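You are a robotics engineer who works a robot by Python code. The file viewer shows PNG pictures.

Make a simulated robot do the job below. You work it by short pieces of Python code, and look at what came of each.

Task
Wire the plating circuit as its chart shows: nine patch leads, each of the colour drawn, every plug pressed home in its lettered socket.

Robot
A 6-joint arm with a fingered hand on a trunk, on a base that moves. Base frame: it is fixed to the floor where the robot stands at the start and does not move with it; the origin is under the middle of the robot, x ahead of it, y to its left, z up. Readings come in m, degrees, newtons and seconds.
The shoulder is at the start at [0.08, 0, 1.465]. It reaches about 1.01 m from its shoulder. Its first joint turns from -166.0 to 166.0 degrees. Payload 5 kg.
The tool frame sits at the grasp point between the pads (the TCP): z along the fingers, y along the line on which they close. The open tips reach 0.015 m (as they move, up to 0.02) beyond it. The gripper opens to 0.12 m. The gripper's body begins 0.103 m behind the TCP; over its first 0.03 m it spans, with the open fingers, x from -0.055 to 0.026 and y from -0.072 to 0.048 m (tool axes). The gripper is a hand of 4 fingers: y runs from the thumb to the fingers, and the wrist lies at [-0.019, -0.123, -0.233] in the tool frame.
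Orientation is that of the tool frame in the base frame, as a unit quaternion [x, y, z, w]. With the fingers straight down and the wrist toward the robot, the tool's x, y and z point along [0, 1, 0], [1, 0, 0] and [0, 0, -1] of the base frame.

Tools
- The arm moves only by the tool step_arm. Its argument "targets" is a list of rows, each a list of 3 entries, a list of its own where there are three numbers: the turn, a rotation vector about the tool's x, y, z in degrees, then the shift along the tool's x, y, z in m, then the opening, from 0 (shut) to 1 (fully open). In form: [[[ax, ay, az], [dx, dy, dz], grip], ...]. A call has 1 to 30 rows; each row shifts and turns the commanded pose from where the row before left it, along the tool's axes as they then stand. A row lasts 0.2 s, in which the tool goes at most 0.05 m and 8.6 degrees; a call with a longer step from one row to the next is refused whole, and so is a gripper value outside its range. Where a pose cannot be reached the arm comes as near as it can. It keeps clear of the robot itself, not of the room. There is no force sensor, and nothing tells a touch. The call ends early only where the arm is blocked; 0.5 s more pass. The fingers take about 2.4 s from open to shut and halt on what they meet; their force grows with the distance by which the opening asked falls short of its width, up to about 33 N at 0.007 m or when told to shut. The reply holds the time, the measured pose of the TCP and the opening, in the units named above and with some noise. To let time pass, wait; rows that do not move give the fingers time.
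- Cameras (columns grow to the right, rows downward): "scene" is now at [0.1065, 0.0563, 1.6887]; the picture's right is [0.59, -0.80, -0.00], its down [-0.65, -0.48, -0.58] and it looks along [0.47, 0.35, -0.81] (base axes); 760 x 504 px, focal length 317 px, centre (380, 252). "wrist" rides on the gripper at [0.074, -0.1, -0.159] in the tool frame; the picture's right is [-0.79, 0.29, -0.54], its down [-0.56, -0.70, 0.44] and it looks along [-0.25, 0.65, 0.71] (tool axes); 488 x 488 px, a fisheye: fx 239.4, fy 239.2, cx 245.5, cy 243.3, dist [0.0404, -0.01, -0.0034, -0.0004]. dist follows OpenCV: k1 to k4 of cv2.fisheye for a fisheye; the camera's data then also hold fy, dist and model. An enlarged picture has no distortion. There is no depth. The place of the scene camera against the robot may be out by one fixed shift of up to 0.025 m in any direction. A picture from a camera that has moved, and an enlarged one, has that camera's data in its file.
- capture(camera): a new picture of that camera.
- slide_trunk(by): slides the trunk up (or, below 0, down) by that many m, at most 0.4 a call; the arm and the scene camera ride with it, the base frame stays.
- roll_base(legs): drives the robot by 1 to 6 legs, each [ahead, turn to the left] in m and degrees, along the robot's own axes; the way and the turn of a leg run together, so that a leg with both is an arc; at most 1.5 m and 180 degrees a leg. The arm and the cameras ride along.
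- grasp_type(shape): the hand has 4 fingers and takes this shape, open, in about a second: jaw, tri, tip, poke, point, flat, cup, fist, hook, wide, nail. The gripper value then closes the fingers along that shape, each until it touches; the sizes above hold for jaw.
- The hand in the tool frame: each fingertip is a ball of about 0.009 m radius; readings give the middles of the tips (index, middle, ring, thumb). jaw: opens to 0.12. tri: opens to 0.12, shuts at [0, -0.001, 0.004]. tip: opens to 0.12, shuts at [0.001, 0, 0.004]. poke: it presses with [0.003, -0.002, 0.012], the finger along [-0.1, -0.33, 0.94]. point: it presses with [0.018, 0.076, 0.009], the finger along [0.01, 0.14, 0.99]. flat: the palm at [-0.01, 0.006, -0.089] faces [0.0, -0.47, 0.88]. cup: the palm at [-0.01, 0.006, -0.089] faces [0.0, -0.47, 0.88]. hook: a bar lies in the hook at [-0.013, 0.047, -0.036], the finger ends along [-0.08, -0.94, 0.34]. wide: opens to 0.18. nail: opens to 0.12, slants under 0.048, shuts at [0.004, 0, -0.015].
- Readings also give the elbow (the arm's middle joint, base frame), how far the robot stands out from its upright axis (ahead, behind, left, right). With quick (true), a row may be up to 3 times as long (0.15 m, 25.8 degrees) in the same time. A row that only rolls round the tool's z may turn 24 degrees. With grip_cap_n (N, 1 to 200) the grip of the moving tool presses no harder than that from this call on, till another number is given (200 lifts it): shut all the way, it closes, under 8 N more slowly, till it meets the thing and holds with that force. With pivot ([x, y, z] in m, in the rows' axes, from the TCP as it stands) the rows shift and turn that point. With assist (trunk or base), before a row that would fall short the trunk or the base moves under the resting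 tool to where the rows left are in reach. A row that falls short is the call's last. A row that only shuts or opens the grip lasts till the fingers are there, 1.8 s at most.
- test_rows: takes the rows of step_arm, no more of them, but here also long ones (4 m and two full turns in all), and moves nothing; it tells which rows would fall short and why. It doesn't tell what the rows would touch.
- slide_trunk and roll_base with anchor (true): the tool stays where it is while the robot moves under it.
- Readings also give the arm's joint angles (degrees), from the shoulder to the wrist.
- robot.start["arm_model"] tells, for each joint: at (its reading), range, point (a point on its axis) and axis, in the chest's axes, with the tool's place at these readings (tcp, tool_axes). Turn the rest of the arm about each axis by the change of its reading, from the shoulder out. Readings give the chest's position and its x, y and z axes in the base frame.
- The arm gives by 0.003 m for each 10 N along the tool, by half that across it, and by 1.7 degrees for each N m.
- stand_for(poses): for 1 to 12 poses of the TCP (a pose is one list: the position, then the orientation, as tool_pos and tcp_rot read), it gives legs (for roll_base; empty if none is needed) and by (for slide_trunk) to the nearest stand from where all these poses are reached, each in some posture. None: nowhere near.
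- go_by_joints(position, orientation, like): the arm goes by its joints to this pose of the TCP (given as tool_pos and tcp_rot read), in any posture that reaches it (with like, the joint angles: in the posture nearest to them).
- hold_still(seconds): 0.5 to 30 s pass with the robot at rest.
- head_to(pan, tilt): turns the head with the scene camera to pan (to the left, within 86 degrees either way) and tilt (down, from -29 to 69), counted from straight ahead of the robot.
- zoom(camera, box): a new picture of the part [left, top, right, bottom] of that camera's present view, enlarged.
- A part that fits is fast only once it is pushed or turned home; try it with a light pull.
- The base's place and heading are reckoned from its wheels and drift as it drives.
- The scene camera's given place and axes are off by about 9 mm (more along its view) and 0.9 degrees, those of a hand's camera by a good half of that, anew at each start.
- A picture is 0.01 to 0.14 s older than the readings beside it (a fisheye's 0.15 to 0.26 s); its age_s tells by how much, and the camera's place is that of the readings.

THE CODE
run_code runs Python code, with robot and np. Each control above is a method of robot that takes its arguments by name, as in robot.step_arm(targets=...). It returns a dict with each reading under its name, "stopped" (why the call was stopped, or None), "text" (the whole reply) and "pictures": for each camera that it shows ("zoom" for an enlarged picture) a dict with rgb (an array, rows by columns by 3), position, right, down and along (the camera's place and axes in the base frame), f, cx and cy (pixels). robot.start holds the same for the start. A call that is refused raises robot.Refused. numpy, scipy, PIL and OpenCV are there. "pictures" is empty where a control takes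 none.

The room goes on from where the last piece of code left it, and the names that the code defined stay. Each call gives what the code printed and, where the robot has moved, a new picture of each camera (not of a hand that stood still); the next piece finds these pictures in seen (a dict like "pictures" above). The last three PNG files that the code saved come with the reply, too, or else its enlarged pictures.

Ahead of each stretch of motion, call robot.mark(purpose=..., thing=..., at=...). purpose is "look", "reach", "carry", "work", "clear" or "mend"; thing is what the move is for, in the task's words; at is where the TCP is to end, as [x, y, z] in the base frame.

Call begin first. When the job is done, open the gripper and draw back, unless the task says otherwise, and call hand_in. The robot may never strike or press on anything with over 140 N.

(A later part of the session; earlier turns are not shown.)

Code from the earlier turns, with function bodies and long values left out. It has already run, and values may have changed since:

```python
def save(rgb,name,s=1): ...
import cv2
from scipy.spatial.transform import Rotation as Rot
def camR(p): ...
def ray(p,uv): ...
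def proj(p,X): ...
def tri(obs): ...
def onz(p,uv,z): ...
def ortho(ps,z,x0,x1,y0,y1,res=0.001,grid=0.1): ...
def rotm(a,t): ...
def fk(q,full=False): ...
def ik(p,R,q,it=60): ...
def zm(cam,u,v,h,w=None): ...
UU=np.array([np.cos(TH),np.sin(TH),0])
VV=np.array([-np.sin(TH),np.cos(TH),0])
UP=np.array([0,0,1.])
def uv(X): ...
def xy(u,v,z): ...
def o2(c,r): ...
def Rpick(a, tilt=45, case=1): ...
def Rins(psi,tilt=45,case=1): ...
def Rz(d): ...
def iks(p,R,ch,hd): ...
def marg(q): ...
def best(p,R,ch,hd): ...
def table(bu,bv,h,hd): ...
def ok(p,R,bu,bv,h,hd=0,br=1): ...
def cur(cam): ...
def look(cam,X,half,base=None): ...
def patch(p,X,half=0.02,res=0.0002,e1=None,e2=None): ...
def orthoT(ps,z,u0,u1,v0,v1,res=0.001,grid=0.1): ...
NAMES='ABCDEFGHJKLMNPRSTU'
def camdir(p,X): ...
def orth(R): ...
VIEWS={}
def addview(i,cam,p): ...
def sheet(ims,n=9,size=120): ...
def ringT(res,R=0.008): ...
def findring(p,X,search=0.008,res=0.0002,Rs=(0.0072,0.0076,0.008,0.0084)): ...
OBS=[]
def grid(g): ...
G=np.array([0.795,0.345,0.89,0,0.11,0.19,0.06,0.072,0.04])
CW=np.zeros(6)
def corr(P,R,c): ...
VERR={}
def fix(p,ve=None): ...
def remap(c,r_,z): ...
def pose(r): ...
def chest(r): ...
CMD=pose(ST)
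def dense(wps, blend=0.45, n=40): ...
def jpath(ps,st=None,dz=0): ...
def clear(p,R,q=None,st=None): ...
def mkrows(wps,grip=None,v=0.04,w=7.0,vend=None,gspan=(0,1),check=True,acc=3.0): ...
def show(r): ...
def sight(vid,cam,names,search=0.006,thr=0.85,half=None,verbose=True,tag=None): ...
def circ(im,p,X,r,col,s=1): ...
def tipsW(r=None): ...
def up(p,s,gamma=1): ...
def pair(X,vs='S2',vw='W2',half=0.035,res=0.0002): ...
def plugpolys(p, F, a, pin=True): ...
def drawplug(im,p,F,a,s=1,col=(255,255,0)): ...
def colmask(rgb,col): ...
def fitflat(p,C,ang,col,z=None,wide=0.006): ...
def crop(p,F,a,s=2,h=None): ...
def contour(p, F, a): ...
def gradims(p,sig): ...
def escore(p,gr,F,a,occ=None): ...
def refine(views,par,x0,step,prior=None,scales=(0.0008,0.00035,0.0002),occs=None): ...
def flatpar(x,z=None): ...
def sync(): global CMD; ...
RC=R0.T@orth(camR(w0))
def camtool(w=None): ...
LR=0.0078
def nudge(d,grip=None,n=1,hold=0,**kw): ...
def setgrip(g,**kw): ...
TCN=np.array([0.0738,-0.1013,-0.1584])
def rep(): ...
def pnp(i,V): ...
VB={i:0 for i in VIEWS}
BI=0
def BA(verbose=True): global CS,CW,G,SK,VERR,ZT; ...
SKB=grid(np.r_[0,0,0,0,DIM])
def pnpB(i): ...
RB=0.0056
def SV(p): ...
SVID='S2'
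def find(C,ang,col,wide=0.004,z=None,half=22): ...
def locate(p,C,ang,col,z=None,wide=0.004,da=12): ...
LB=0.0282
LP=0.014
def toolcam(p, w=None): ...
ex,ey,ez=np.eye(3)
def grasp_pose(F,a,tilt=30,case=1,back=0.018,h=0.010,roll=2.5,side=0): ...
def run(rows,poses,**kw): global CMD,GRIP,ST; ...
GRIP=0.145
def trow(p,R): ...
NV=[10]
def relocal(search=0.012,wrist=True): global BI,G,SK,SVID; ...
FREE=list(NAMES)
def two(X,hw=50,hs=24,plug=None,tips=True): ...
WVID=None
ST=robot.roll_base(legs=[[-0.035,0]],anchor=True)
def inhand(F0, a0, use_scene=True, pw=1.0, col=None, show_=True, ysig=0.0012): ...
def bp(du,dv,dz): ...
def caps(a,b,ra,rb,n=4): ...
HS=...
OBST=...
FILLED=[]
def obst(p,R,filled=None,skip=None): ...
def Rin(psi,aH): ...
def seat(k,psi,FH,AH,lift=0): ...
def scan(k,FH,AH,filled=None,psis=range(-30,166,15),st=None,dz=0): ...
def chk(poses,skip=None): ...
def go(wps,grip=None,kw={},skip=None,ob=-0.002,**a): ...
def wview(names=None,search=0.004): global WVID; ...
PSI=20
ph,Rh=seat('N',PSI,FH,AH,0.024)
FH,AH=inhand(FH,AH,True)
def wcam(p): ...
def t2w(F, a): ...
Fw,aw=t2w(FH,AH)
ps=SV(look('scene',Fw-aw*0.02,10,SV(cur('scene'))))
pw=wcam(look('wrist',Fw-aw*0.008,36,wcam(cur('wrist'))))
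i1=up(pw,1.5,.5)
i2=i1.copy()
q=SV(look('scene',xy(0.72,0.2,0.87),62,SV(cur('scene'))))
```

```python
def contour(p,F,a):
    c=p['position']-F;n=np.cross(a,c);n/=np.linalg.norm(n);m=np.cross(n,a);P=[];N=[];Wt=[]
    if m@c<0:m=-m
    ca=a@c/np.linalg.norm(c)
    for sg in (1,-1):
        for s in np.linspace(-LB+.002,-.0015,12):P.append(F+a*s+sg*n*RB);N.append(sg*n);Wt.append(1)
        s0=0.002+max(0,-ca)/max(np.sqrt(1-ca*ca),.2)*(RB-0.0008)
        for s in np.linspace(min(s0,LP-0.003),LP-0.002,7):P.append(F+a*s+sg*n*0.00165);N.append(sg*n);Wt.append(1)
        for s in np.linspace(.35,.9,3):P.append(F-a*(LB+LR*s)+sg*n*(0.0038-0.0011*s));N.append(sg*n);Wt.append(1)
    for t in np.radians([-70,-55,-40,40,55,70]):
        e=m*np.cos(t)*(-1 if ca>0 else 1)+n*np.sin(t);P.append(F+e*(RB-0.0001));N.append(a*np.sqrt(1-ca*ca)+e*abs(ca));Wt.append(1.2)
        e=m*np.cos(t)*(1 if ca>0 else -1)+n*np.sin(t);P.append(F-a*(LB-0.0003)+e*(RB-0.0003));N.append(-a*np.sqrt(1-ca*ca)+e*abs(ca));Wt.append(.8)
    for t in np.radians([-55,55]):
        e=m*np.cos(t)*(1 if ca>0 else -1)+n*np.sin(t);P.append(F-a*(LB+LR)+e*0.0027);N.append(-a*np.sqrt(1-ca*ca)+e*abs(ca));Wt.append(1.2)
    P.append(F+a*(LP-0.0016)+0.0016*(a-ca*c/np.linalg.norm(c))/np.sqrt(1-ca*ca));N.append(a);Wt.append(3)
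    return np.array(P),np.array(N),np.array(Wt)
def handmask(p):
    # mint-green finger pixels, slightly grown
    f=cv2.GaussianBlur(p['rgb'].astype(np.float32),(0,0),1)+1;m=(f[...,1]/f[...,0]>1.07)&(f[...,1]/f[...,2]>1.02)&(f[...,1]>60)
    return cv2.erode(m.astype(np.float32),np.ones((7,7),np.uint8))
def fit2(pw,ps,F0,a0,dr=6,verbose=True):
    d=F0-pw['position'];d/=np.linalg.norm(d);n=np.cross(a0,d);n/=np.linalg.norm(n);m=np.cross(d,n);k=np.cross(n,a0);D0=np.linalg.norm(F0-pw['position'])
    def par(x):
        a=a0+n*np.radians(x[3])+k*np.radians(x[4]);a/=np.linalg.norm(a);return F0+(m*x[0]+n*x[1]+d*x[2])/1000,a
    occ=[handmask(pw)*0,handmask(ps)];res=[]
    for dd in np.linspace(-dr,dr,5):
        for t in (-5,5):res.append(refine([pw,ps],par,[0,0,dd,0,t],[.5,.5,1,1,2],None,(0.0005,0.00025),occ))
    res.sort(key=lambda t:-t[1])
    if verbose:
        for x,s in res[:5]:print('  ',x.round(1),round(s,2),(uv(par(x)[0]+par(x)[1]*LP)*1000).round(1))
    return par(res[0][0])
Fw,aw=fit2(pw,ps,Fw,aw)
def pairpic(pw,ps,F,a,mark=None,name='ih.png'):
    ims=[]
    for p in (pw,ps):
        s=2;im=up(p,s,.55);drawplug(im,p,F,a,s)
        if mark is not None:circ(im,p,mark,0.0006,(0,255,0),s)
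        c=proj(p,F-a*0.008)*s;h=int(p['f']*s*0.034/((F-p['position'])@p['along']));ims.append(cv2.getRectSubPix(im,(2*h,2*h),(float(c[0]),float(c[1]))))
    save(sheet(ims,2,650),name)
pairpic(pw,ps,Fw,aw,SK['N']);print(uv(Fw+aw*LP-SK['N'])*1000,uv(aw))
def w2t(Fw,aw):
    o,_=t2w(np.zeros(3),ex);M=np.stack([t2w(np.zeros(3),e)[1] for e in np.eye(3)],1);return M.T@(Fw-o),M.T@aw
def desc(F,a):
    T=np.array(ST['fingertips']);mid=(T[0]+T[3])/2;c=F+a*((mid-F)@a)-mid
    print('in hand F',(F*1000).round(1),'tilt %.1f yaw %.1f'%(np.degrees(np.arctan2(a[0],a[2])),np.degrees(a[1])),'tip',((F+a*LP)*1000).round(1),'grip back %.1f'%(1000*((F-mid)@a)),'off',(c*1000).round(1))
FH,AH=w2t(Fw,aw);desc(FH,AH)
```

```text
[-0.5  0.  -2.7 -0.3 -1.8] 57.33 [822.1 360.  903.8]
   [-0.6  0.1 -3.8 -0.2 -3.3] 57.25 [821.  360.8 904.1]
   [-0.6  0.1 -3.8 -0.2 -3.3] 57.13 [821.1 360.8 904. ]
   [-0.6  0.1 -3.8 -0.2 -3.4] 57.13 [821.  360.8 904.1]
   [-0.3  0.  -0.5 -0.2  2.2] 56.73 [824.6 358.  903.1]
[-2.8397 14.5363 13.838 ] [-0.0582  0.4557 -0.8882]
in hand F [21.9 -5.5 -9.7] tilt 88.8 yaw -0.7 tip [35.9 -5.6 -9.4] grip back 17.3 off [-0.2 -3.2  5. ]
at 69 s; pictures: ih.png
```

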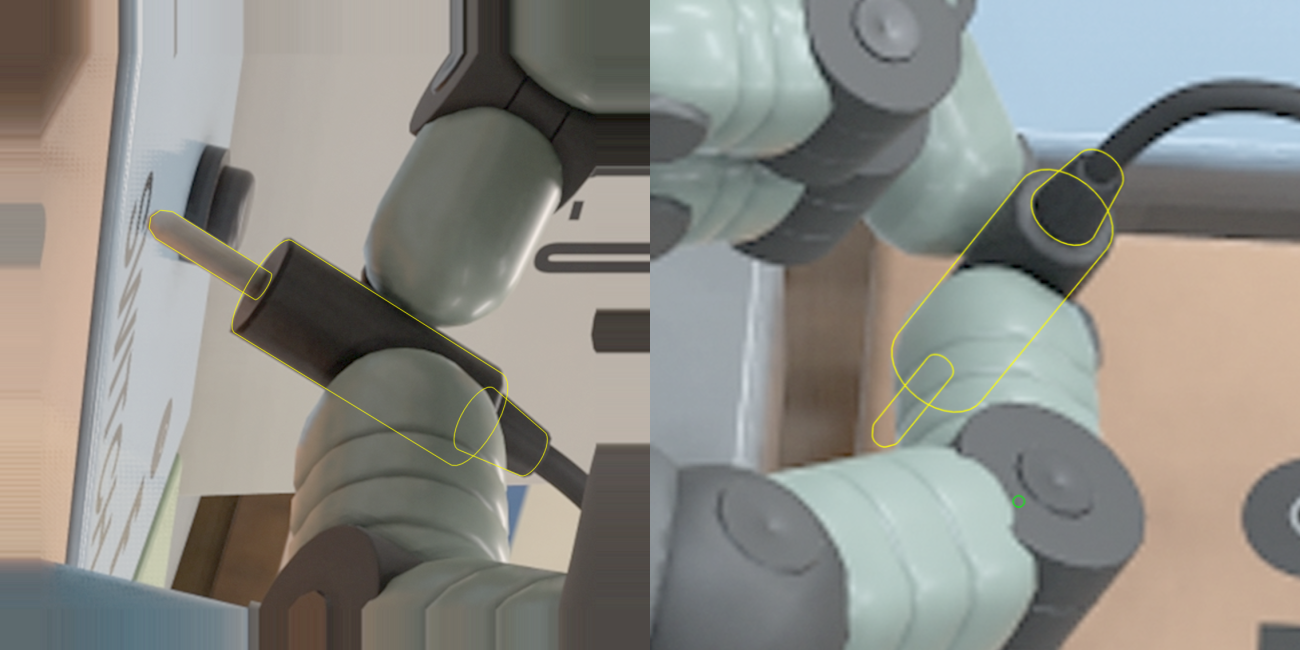

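```python
def avgzoom(cam,X,half,n=4):
    f_=wcam if cam=='wrist' else SV;b=f_(cur(cam));ps_=[look(cam,X,half,b) for i in range(n)];q=f_(ps_[0]);q['rgb']=np.mean([p['rgb'].astype(np.float32) for p in ps_],0);return q
pz=avgzoom('wrist',Fw,14);print(pz['f'])
d=Fw-pz['position'];d/=np.linalg.norm(d);n=np.cross(aw,d);n/=np.linalg.norm(n);m=np.cross(d,n);m*=np.sign(m@aw)
im=patch(pz,Fw,0.008,0.00002,m,n).astype(np.float32);im=(255*np.clip(im/160,0,1)**.5).astype(np.uint8)
for k in range(0,801,50):cv2.line(im,(k,392),(k,408),(255,255,0),1)
save(im,'a.png');print('model semi-minor mm',RB*1000*aw@d)
sight('tmp','scene',NAMES,0.003);OBS[:]=[o for o in OBS if o[0]!='tmp'];VIEWS.pop('tmp');print(VERR[SVID])
```

```text
1820.5
model semi-minor mm -1.5320015583236528
A 0.97 [-0.5 -0.2] | B 0.97 [-0.5 -0.2] | C 0.97 [-0.5 -0.2] | D 0 [0. 0.] | E 0.98 [-0.5 -0.1] | F 0.98 [-0.5 -0.1] | G 0.97 [-0.5 -0.1] | H 0.97 [-0.5 -0.1] | J 0.97 [-0.4 -0.2] | K 0.97 [-0.5 -0.2] | L 0.97 [-0.4 -0.2] | M 0 [0. 0.] | N 0 [0. 0.] | P 0.97 [-0.5 -0.1] | R 0.96 [-0.4 -0.1] | S 0.97 [-0.4 -0.1] | T 0.94 [-0.5 -0. ] | U 0.95 [-0.5 -0.1] | 
[-0.0002 -0.0001  0.      0.0001  0.     -0.    ]
at 69 s; pictures: a.png
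```

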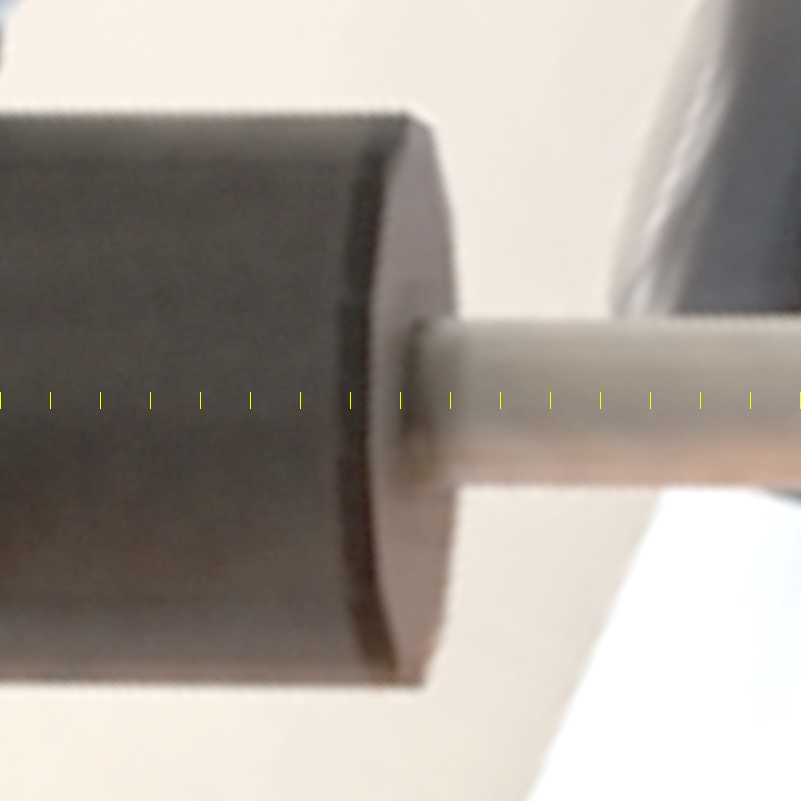

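```python
RB=0.00575;RF=0.0054
def contour(p,F,a):
    c=p['position']-F;n=np.cross(a,c);n/=np.linalg.norm(n);m=np.cross(n,a);P=[];N=[];Wt=[];cu=c/np.linalg.norm(c)
    if m@c<0:m=-m
    ca=a@cu;sa=np.sqrt(1-ca*ca);ap=(a-ca*cu)/sa;fine=p['f']/np.linalg.norm(c)>4500 and p['rgb'].shape[1]==488
    def rim(C,r,t,side):
        e=side*m*np.cos(t)+n*np.sin(t);tg=-side*m*np.sin(t)+n*np.cos(t);nn=np.cross(tg,cu);return C+e*r,nn/np.linalg.norm(nn)
    def add(x,w):P.append(x[0]);N.append(x[1]);Wt.append(w)
    for sg in (1,-1):
        for s in np.linspace(-LB+.002,-.0015,12):add((F+a*s+sg*n*RB,n),1)
        s0=0.002+max(0,-ca)/max(sa,.2)*(RB-0.0008)
        for s in np.linspace(min(s0,LP-0.003),LP-0.002,7):add((F+a*s+sg*n*0.0017,n),1)
        for s in np.linspace(.35,.9,3):add((F-a*(LB+LR*s)+sg*n*(0.0038-0.0011*s),n),1)
    for t in np.radians([-70,-55,-40,-28,28,40,55,70]):
        add(rim(F,RF,t,-1 if ca>0 else 1),1.2)
        add(rim(F-a*LB,RF-0.0002,t,1 if ca>0 else -1),.6)
    if ca>0.04 and fine:
        for t in np.radians([-55,-40,-25,-10,10,25,40,55]):add(rim(F,RF,t,1),1.2)
    if ca<-0.5:
        for t in np.radians([-60,-30,0,30,60]):add(rim(F-a*LB,RF-0.0002,t,1),.8)
    for t in np.radians([-55,55]):add(rim(F-a*(LB+LR),0.0027,t,1 if ca>0 else -1),1.2)
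    add((F+a*(LP-0.0017)+0.0017*ap,ap),3)
    return np.array(P),np.array(N),np.array(Wt)
def fit2(pw,ps,F0,a0,dr=4,verbose=True,prior=None,scales=(0.0004,0.0002,0.00012)):
    d=F0-pw['position'];d/=np.linalg.norm(d);n=np.cross(a0,d);n/=np.linalg.norm(n);m=np.cross(d,n);k=np.cross(n,a0)
    def par(x):
        a=a0+n*np.radians(x[3])+k*np.radians(x[4]);a/=np.linalg.norm(a);return F0+(m*x[0]+n*x[1]+d*x[2])/1000,a
    V=[pw]+([ps] if ps else []);occ=[None]+([handmask(ps)] if ps else []);res=[]
    for dd in (-dr,0,dr):
        for t in (-6,0,6):res.append(refine(V,par,[0,0,dd,0,t],[.5,.5,1,1,2],(lambda x:prior(*par(x))) if prior else None,scales,occ))
    res.sort(key=lambda t:-t[1])
    if verbose:
        for x,s in res[:4]:print('  ',x.round(1),round(s,2),(uv(par(x)[0]+par(x)[1]*LP)*1000).round(1),'cos %.3f'%(par(x)[1]@d))
    return par(res[0][0])
pw=avgzoom('wrist',Fw-aw*0.008,38,3);ps=avgzoom('scene',Fw-aw*0.015,21,3)
Fw,aw=fit2(pw,ps,Fw,aw);pairpic(pw,ps,Fw,aw,SK['N']);print(uv(Fw+aw*LP-SK['N'])*1000,uv(aw));FH,AH=w2t(Fw,aw);desc(FH,AH)
```

```text
[0.4 0.  2.8 0.1 4.8] 60.44 [825.2 357.6 902.8] cos -0.192
   [0.4 0.  2.6 0.1 5.1] 60.44 [825.1 357.7 902.8] cos -0.188
   [0.4 0.  2.8 0.1 4.8] 60.44 [825.2 357.6 902.8] cos -0.192
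   [0.1 0.  1.6 0.2 1.5] 56.65 [823.6 358.7 903.4] cos -0.248
[ 0.2126 12.1043 12.8813] [ 0.0054  0.4064 -0.9137]
in hand F [21.5 -4.  -7.3] tilt 84.6 yaw 1.7 tip [35.4 -3.5 -6. ] grip back 17.3 off [-0.5 -2.4  6.2]
at 69 s; pictures: ih.png
```

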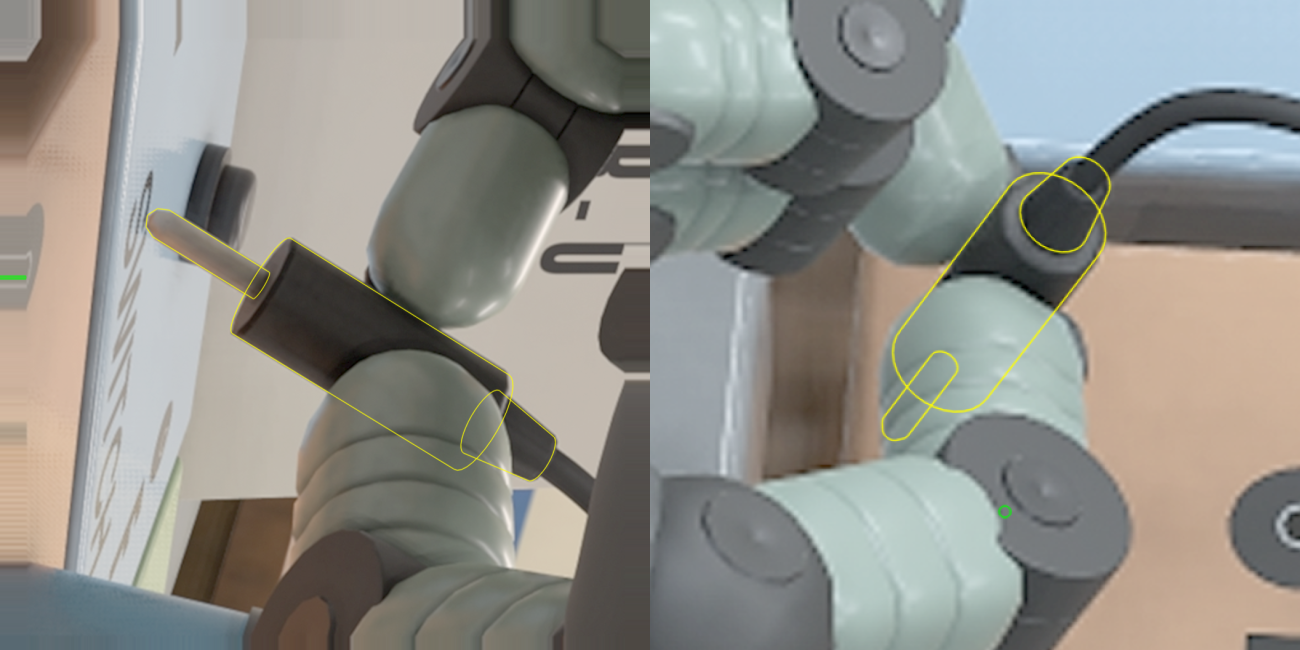

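```python
LOG=[]
def mvd(d,v=0.012,**kw):
    p0=pose(ST)[0];d=np.array(d,float);n=max(1,int(np.ceil(np.linalg.norm(d)/v)));r=nudge(d,n=n,**kw);m=pose(r)[0]-p0
    print('   asked',(uv(d)*1000).round(1),'went',(uv(m)*1000).round(1));LOG.append((d,m));return r
def meas(k,scene=True,quick=True):
    global FH,AH,Fw,aw,pw,ps
    wview();Fw,aw=t2w(FH,AH)
    pw=avgzoom('wrist',Fw-aw*0.006,40,2);ps=avgzoom('scene',Fw-aw*0.015,21,2)
    Fw,aw=fit2(pw,ps if scene else None,Fw,aw,dr=2,verbose=not quick);pairpic(pw,ps,Fw,aw,SK[k]);FH,AH=w2t(Fw,aw);desc(FH,AH)
    e=Fw+aw*(LP-0.0017)-SK[k];print('ball-socket mm',(uv(e)*1000).round(1),'face',(uv(Fw-SK[k])*1000).round(1),'axis',uv(aw).round(3),'lean %.1f'%np.degrees(np.arccos(-aw[2])));return e
e=Fw+aw*(LP-0.0017)-SK['N']
robot.mark(purpose='work',thing='black plug into socket N',at=(pose(ST)[0]-e-UP*0.012).tolist())
r=mvd(-e+UP*0.0047,v=0.008)
e=meas('N')
```

```text
t 69.2 stop None tcp [0.8326 0.3254 0.9198] err mm [ 2.1 -0.3  0.3] deg [-0.45  0.19  0.03] w 0.0056 tips [0.0059, 0.0107, -0.0145] [0.0037, -0.0148, -0.0158]
   asked [ -0.2 -11.4  -9.7] went [ -0.2 -10.3 -10.8]
W13 8 DEFMNSTU [-0.1   0.21  0.27] [ 0.03  0.03 -0.02] CW [-0.0002 -0.0011 -0.0036  0.0019 -0.0034 -0.006 ] G [ 0.8251  0.3686  0.8899 -0.4499]
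in hand F [21.6 -4.3 -7.6] tilt 84.2 yaw 1.8 tip [35.5 -3.9 -6.2] grip back 17.4 off [-0.5 -2.8  5.8]
ball-socket mm [-0.4  1.8  4.1] face [-0.5 -3.2 15.4] axis [ 0.008  0.403 -0.915] lean 23.8
at 69 s; pictures: scene, wrist, ih.png
```

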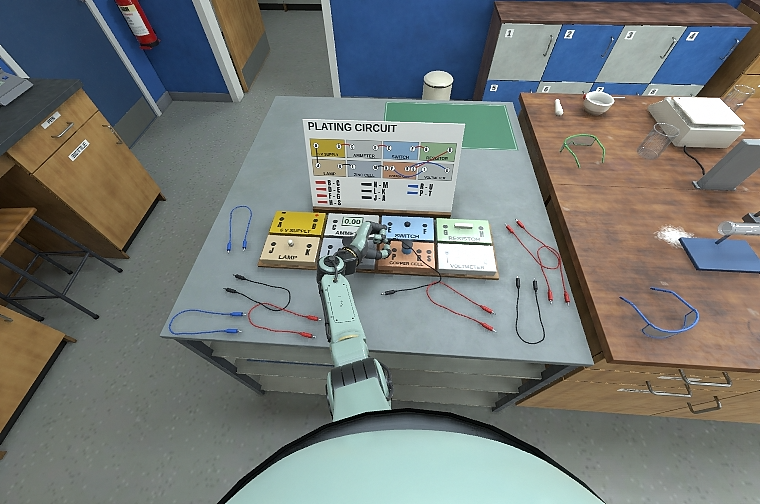

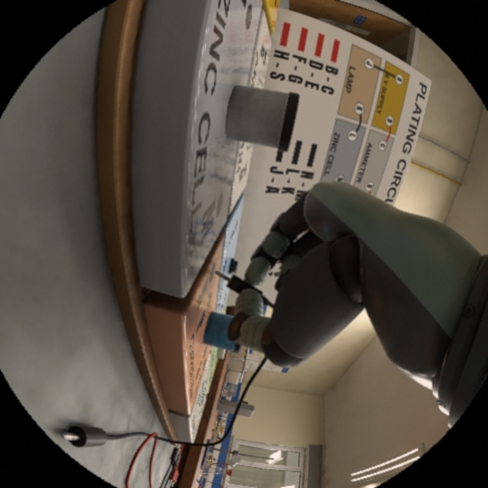

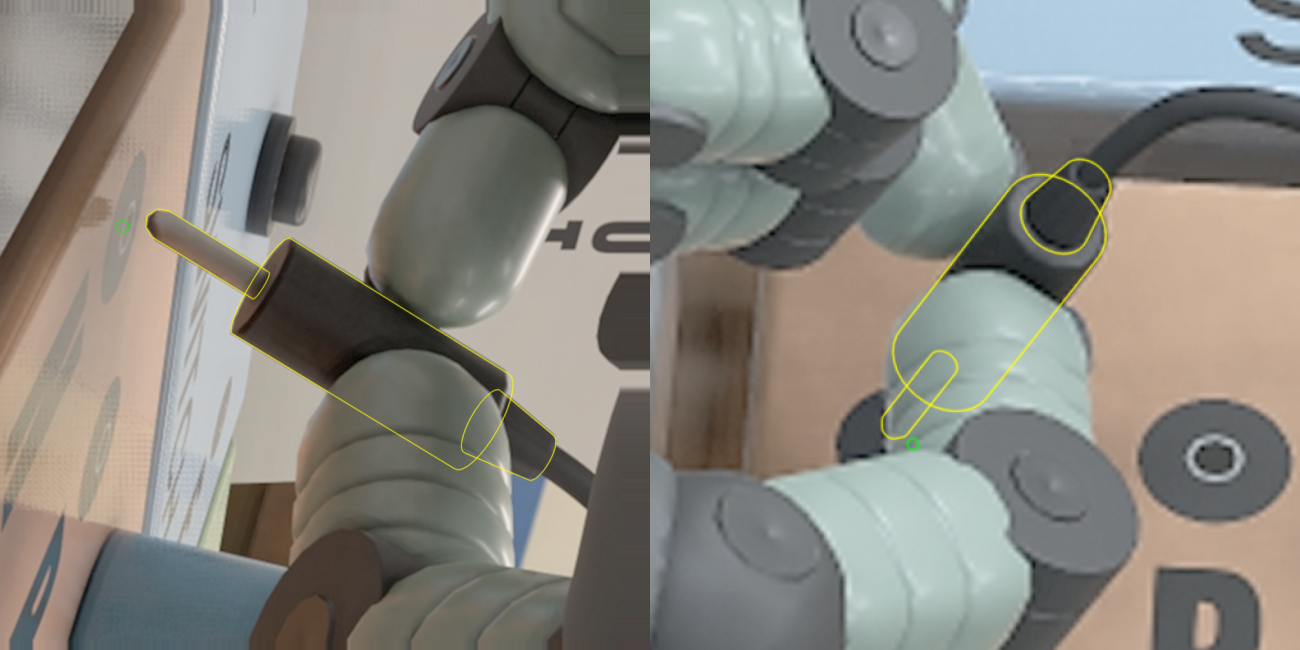

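```python
p_,R_=CMD;d1=-e*np.array([1,1,0])-UP*0.001;d2=-UP*(e[2]-0.001+0.0012)
p0=pose(ST)[0]
r=run([[[0,0,0],(R_.T@d1).tolist(),0.0],[[0,0,0],(R_.T@d2).tolist(),0.0]],[(p_+d1,R_),(p_+d1+d2,R_)]);print(uv(pose(r)[0]-p0)*1000,uv(d1+d2)*1000)
e=meas('N')
```

```text
t 70.0 stop None tcp [0.8332 0.3238 0.916 ] err mm [ 2.3 -0.1  1.8] deg [-0.26  0.04 -0.03] w 0.0056 tips [0.0059, 0.0107, -0.0145] [0.0037, -0.0148, -0.0158]
[ 0.6871 -1.5773 -3.8   ] [ 0.4249 -1.7676 -5.3186]
few sockets 0
in hand F [22.2 -5.3 -9.6] tilt 85.8 yaw 1.5 tip [36.2 -4.9 -8.5] grip back 17.7 off [-0.2 -3.7  4.3]
ball-socket mm [-2.7  0.6 -0.3] face [-2.6 -4.6 10.8] axis [-0.006  0.424 -0.906] lean 25.1
at 70 s; pictures: scene, wrist, ih.png
```

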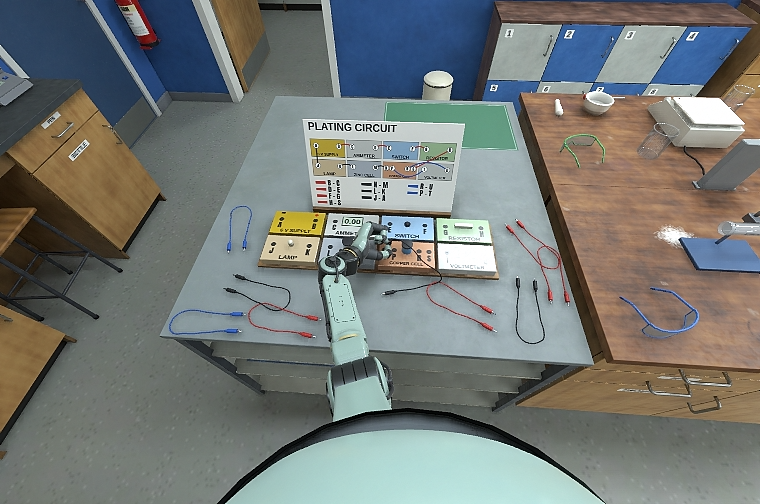

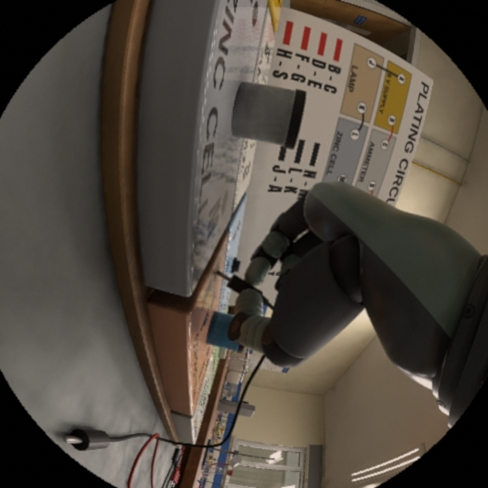

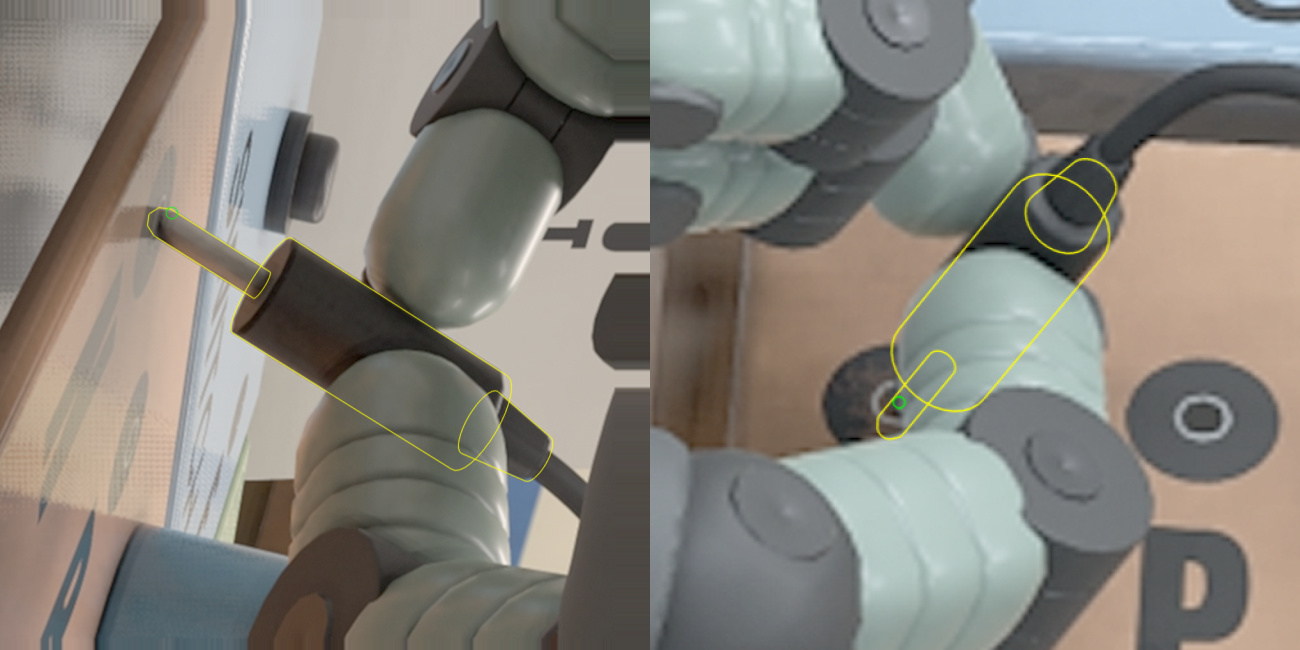

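```python
FH=np.array([0.0216,-0.0042,-0.0075]);AH=np.array([np.sin(np.radians(84.4)),0.031,np.cos(np.radians(84.4))]);AH/=np.linalg.norm(AH)
def upright(FH,AH,back,sink,n=5,tilt=None):
    # the pin's ball stays in the hole; the hand rolls about it and shifts till the plug stands
    p0,R0=CMD;Rm=pose(ST)[1];ball=p0+R0@(FH+AH*(LP-0.0017));pin=FH-AH*back;L=back+LP-0.0017
    y=Rm[:,1];h=np.cross(UP,y);h/=np.linalg.norm(h);a=Rm@AH
    t=np.arctan2(-(Rm.T@UP)[0],-(Rm.T@UP)[2]) if tilt is None else np.radians(tilt)
    c=np.sqrt(1-AH[1]**2);A2=np.array([np.sin(t)*c,AH[1],np.cos(t)*c])
    hz=-Rm[:,2];hz[2]=0;psi=np.degrees(np.arctan2(-hz@UU,hz@VV));R1=Rin(psi,A2)
    # keep the heading of the closing line
    y1=R1[:,1];R1=Rz(np.degrees(np.arctan2(y[1],y[0])-np.arctan2(y1[1],y1[0])))@R1
    rv=Rot.from_matrix(R1@Rm.T).as_rotvec();P0=p0+R0@pin;P1=ball+UP*(L-sink);out=[]
    for s in np.linspace(0,1,n+1)[1:]:
        R=Rot.from_rotvec(rv*s).as_matrix()@R0;out.append((P0+(P1-P0)*s-R@pin,R))
    print('turn',np.degrees(np.linalg.norm(rv)).round(1),'pinch shift',(uv(P1-P0)*1000).round(1));return out,A2
def rowsof(poses,g=None):
    pc,Rc=CMD;rows=[]
    for p,R in poses:
        rows.append([np.degrees(Rot.from_matrix(Rc.T@R).as_rotvec()).tolist(),(Rc.T@(p-pc)).tolist(),float(GRIP if g is None else g)]);pc,Rc=p,R
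    return rows
def peek(k,name='ih.png',hw=42,hs=21,dz=0.016):
    X=SK[k]+UP*dz;ims=[]
    for cam,h in (('wrist',hw),('scene',hs)):
        p=avgzoom(cam,X,h,2);d=X-p['position'];d/=np.linalg.norm(d);e1=np.cross(d,UP);e1/=np.linalg.norm(e1);e2=np.cross(d,e1)
        im=patch(p,X,0.0325,0.0001,e1,e2);im=(255*(im/255.)**.6).astype(np.uint8)
        for z in np.arange(0,0.0141,0.002):
            Y=SK[k]+UP*z-X;y=int(round(325+Y@e2/0.0001));cv2.line(im,(200,y),(215 if z else 240,y),(255,255,0),1)
        cv2.line(im,(325,0),(325,40),(255,255,0),1);cv2.line(im,(325,610),(325,650),(255,255,0),1);ims.append(im)
    save(np.hstack(ims),name)
poses,A2=upright(FH,AH,0.0174,0.0055);chk(poses,'N');print(clear(*poses[-1]))
r=run(rowsof(poses),poses);wview();peek('N')
```

```text
turn 7.6 pinch shift [ 0.1 12.  -3. ]
nearest obstacle zinc 13
(np.float64(0.014615902415727253), np.float64(0.12429060096550666), np.float64(0.014000700825501098))
t 71.5 stop None tcp [0.8314 0.3377 0.911 ] err mm [0.4 1.9 0.4] deg [-0.26  0.29 -0.2 ] w 0.0056 tips [0.0059, 0.0107, -0.0145] [0.0032, -0.015, -0.0153]
few sockets 2
at 71 s; pictures: scene, wrist, ih.png
```

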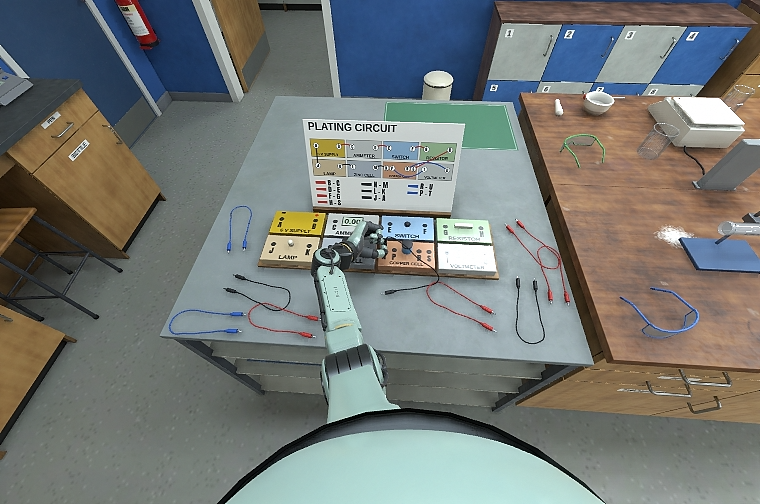

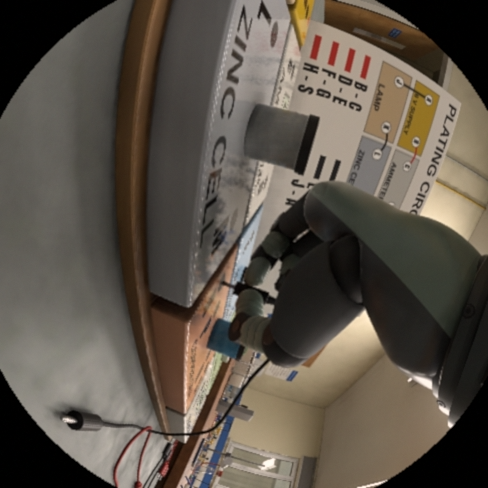

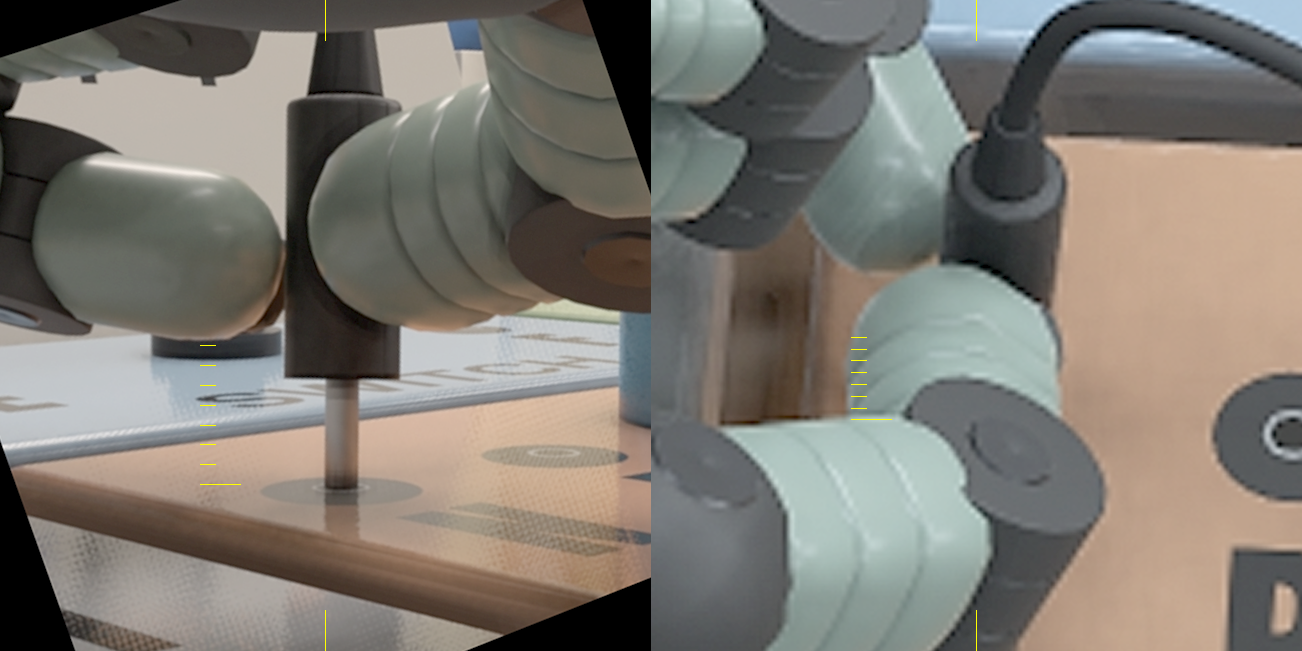

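```python
r=setgrip(0,grip_cap_n=15)
r=mvd(-UP*0.005+VV*-0.0005,v=0.003)
peek('N')
```

```text
t 72.1 stop None tcp [0.8316 0.3378 0.9113] err mm [0.6 1.9 0.7] deg [-0.26  0.29 -0.2 ] w 0.0043 tips [0.0048, 0.0109, -0.013] [0.0036, -0.0135, -0.017]
t 73.0 stop None tcp [0.8323 0.3365 0.9079] err mm [1.2 1.1 2.3] deg [-0.34  0.34 -0.15] w 0.0038 tips [0.0048, 0.0109, -0.013] [0.0033, -0.0139, -0.0169]
   asked [ 0.  -0.5 -5. ] went [ 0.7 -1.3 -3.4]
at 73 s; pictures: scene, wrist, ih.png
```

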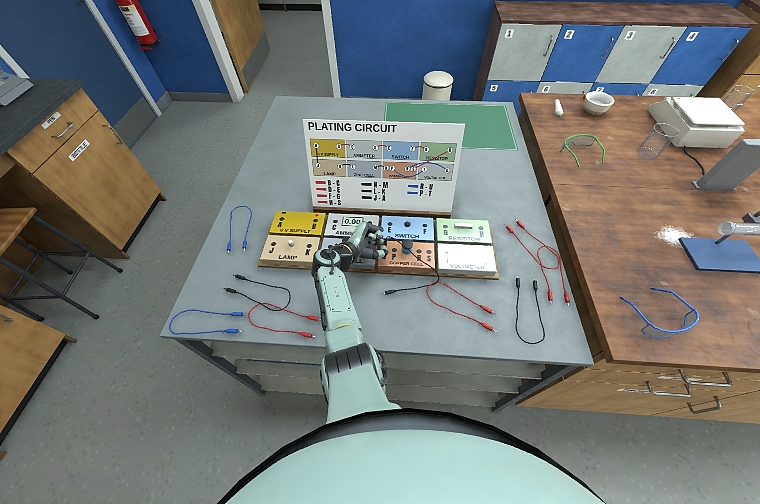

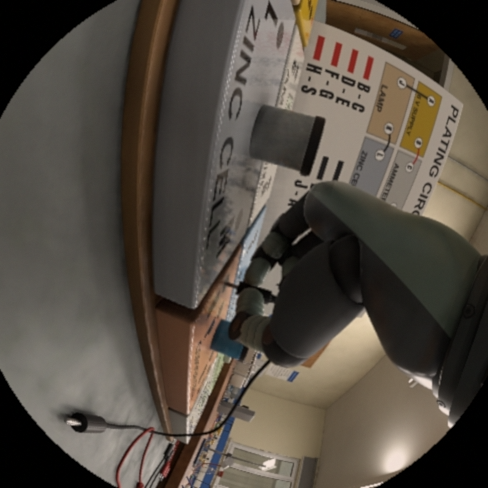

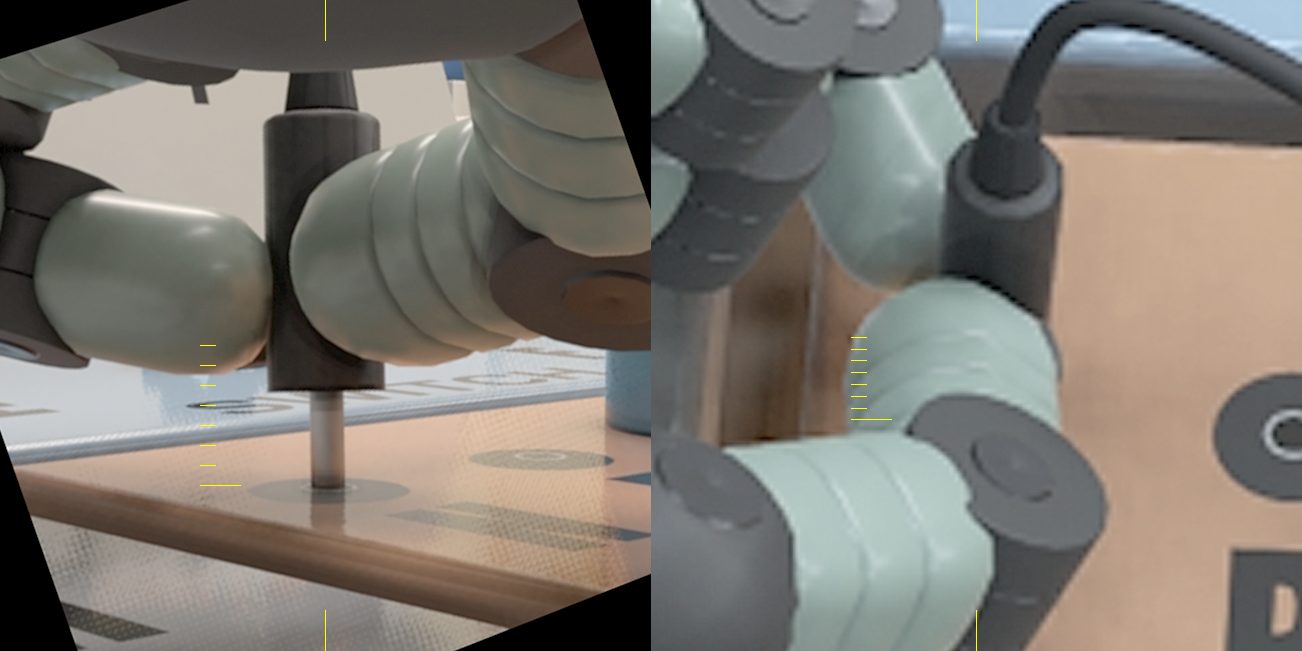

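```python
p_,R_=CMD;d1=-0.002*UU+0.003*VV;d2=-UP*0.003;p0=pose(ST)[0]
poses=[(p_+d1,R_),(p_+d1+d2,R_)];r=run(rowsof(poses),poses);print(uv(pose(r)[0]-p0)*1000)
peek('N')
```

```text
t 73.9 stop None tcp [0.8311 0.3395 0.9059] err mm [2.  1.2 3.3] deg [-0.18  0.27 -0.07] w 0.003 tips [0.0048, 0.0109, -0.013] [0.0033, -0.0139, -0.0169]
[-1.1993  3.0152 -2.    ]
at 74 s; pictures: scene, wrist, ih.png
```

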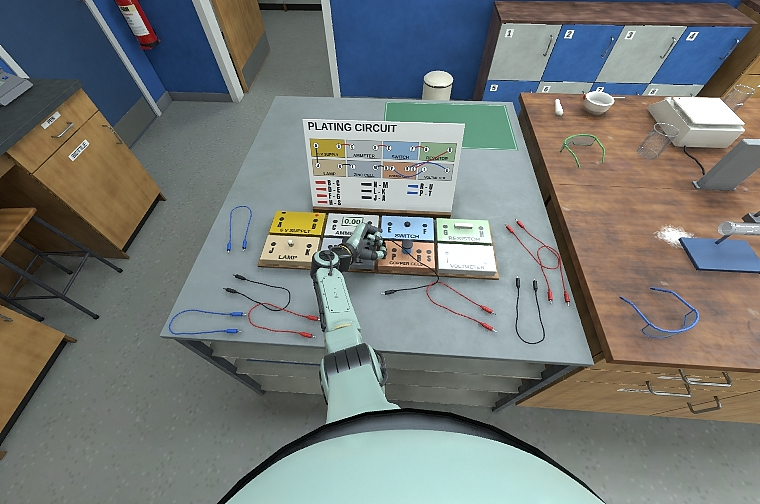

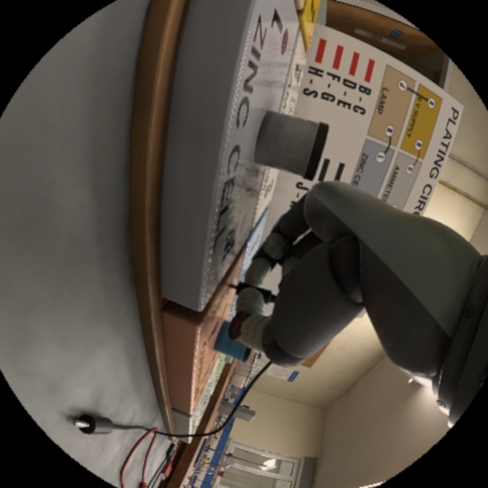

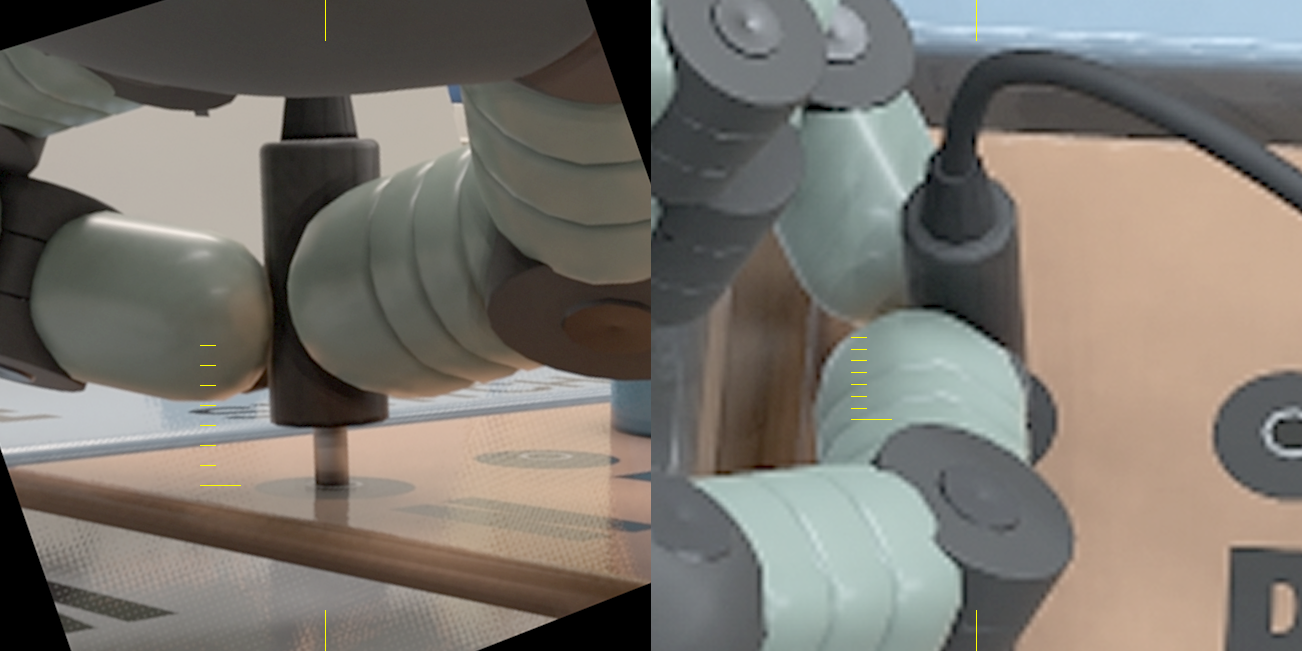

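```python
p_,R_=CMD;d1=-0.0012*VV+0.0003*UU-UP*0.003;d2=-UP*0.005;p0=pose(ST)[0]
poses=[(p_+d1,R_),(p_+d1+d2,R_)];r=run(rowsof(poses),poses);print(uv(pose(r)[0]-p0)*1000)
peek('N')
```

```text
t 74.9 stop None tcp [0.8309 0.337  0.8992] err mm [ 1.6 -0.2  4.6] deg [-0.36  0.15  0.04] w 0.0028 tips [0.0048, 0.0109, -0.013] [0.0022, -0.0122, -0.0167]
[-0.1285 -2.5285 -6.7   ]
at 75 s; pictures: scene, wrist, ih.png
```

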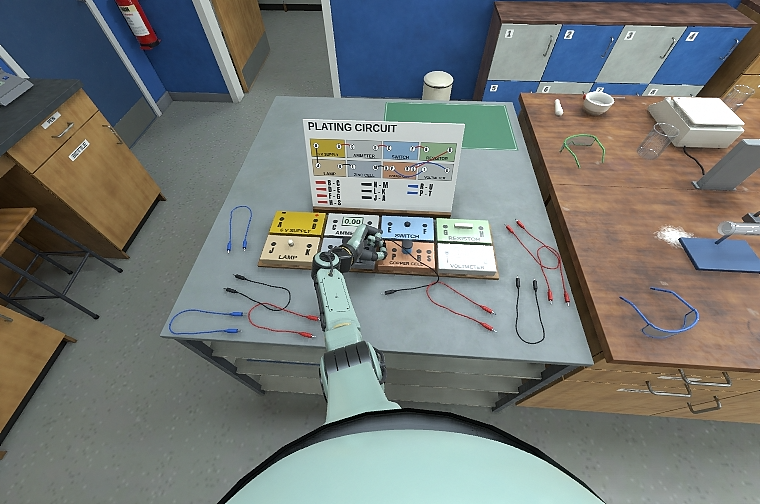

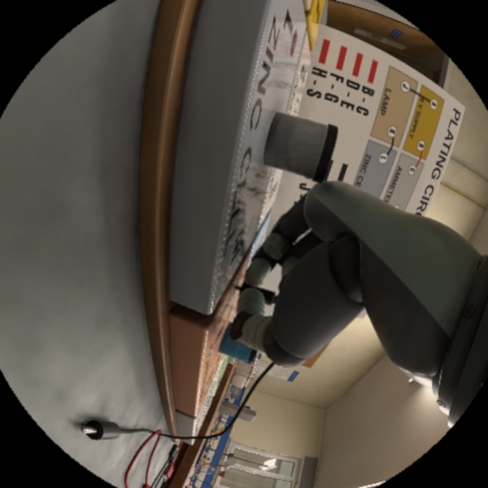

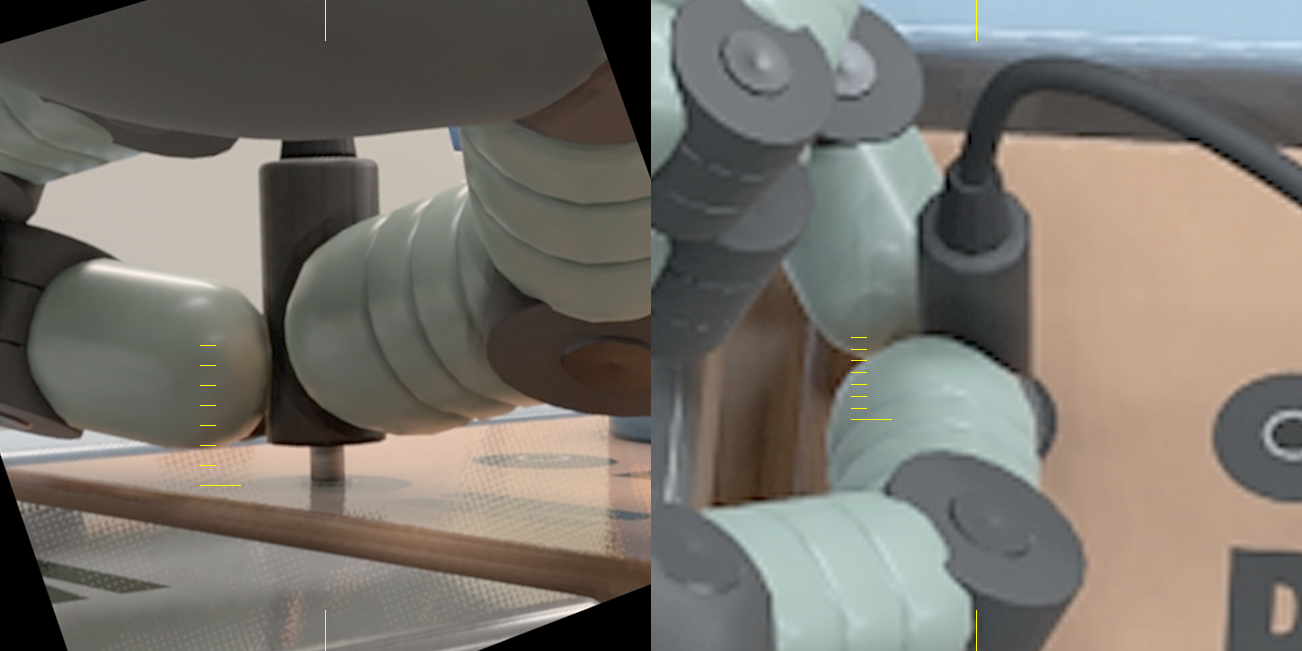

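```python
def ballmid():
    return tipsW()[[0,3]].mean(0)
p_,R_=CMD;pm,Rm=pose(ST);h=-Rm[:,2].copy();h[2]=0;h/=np.linalg.norm(h);yv=np.cross(h,UP)
o=ballmid()-SK['N'];print('ball mid: h %.1f y %.1f z %.1f'%(o@h*1000,o@yv*1000,o[2]*1000))
d=-h*0.007+UP*(0.0046+0.013)
poses=[(p_+UP*0.003,R_),(p_+UP*0.003,R_),(p_+d*[.6,.6,.75],R_),(p_+d,R_)];rows=rowsof(poses,0.14)
r=run(rows,poses,grip_cap_n=200)
o=ballmid()-SK['N'];print('ball mid: h %.1f y %.1f z %.1f'%(o@h*1000,o@yv*1000,o[2]*1000))
peek('N')
```

```text
ball mid: h 4.8 y 2.6 z 13.3
t 76.2 stop None tcp [0.8331 0.3312 0.915 ] err mm [1.8 0.8 2.8] deg [-0.23  0.24 -0.15] w 0.0199 tips [0.0032, 0.0186, -0.0155] [0.0027, -0.0206, -0.0175]
ball mid: h -0.2 y 2.7 z 30.4
at 76 s; pictures: scene, wrist, ih.png
```

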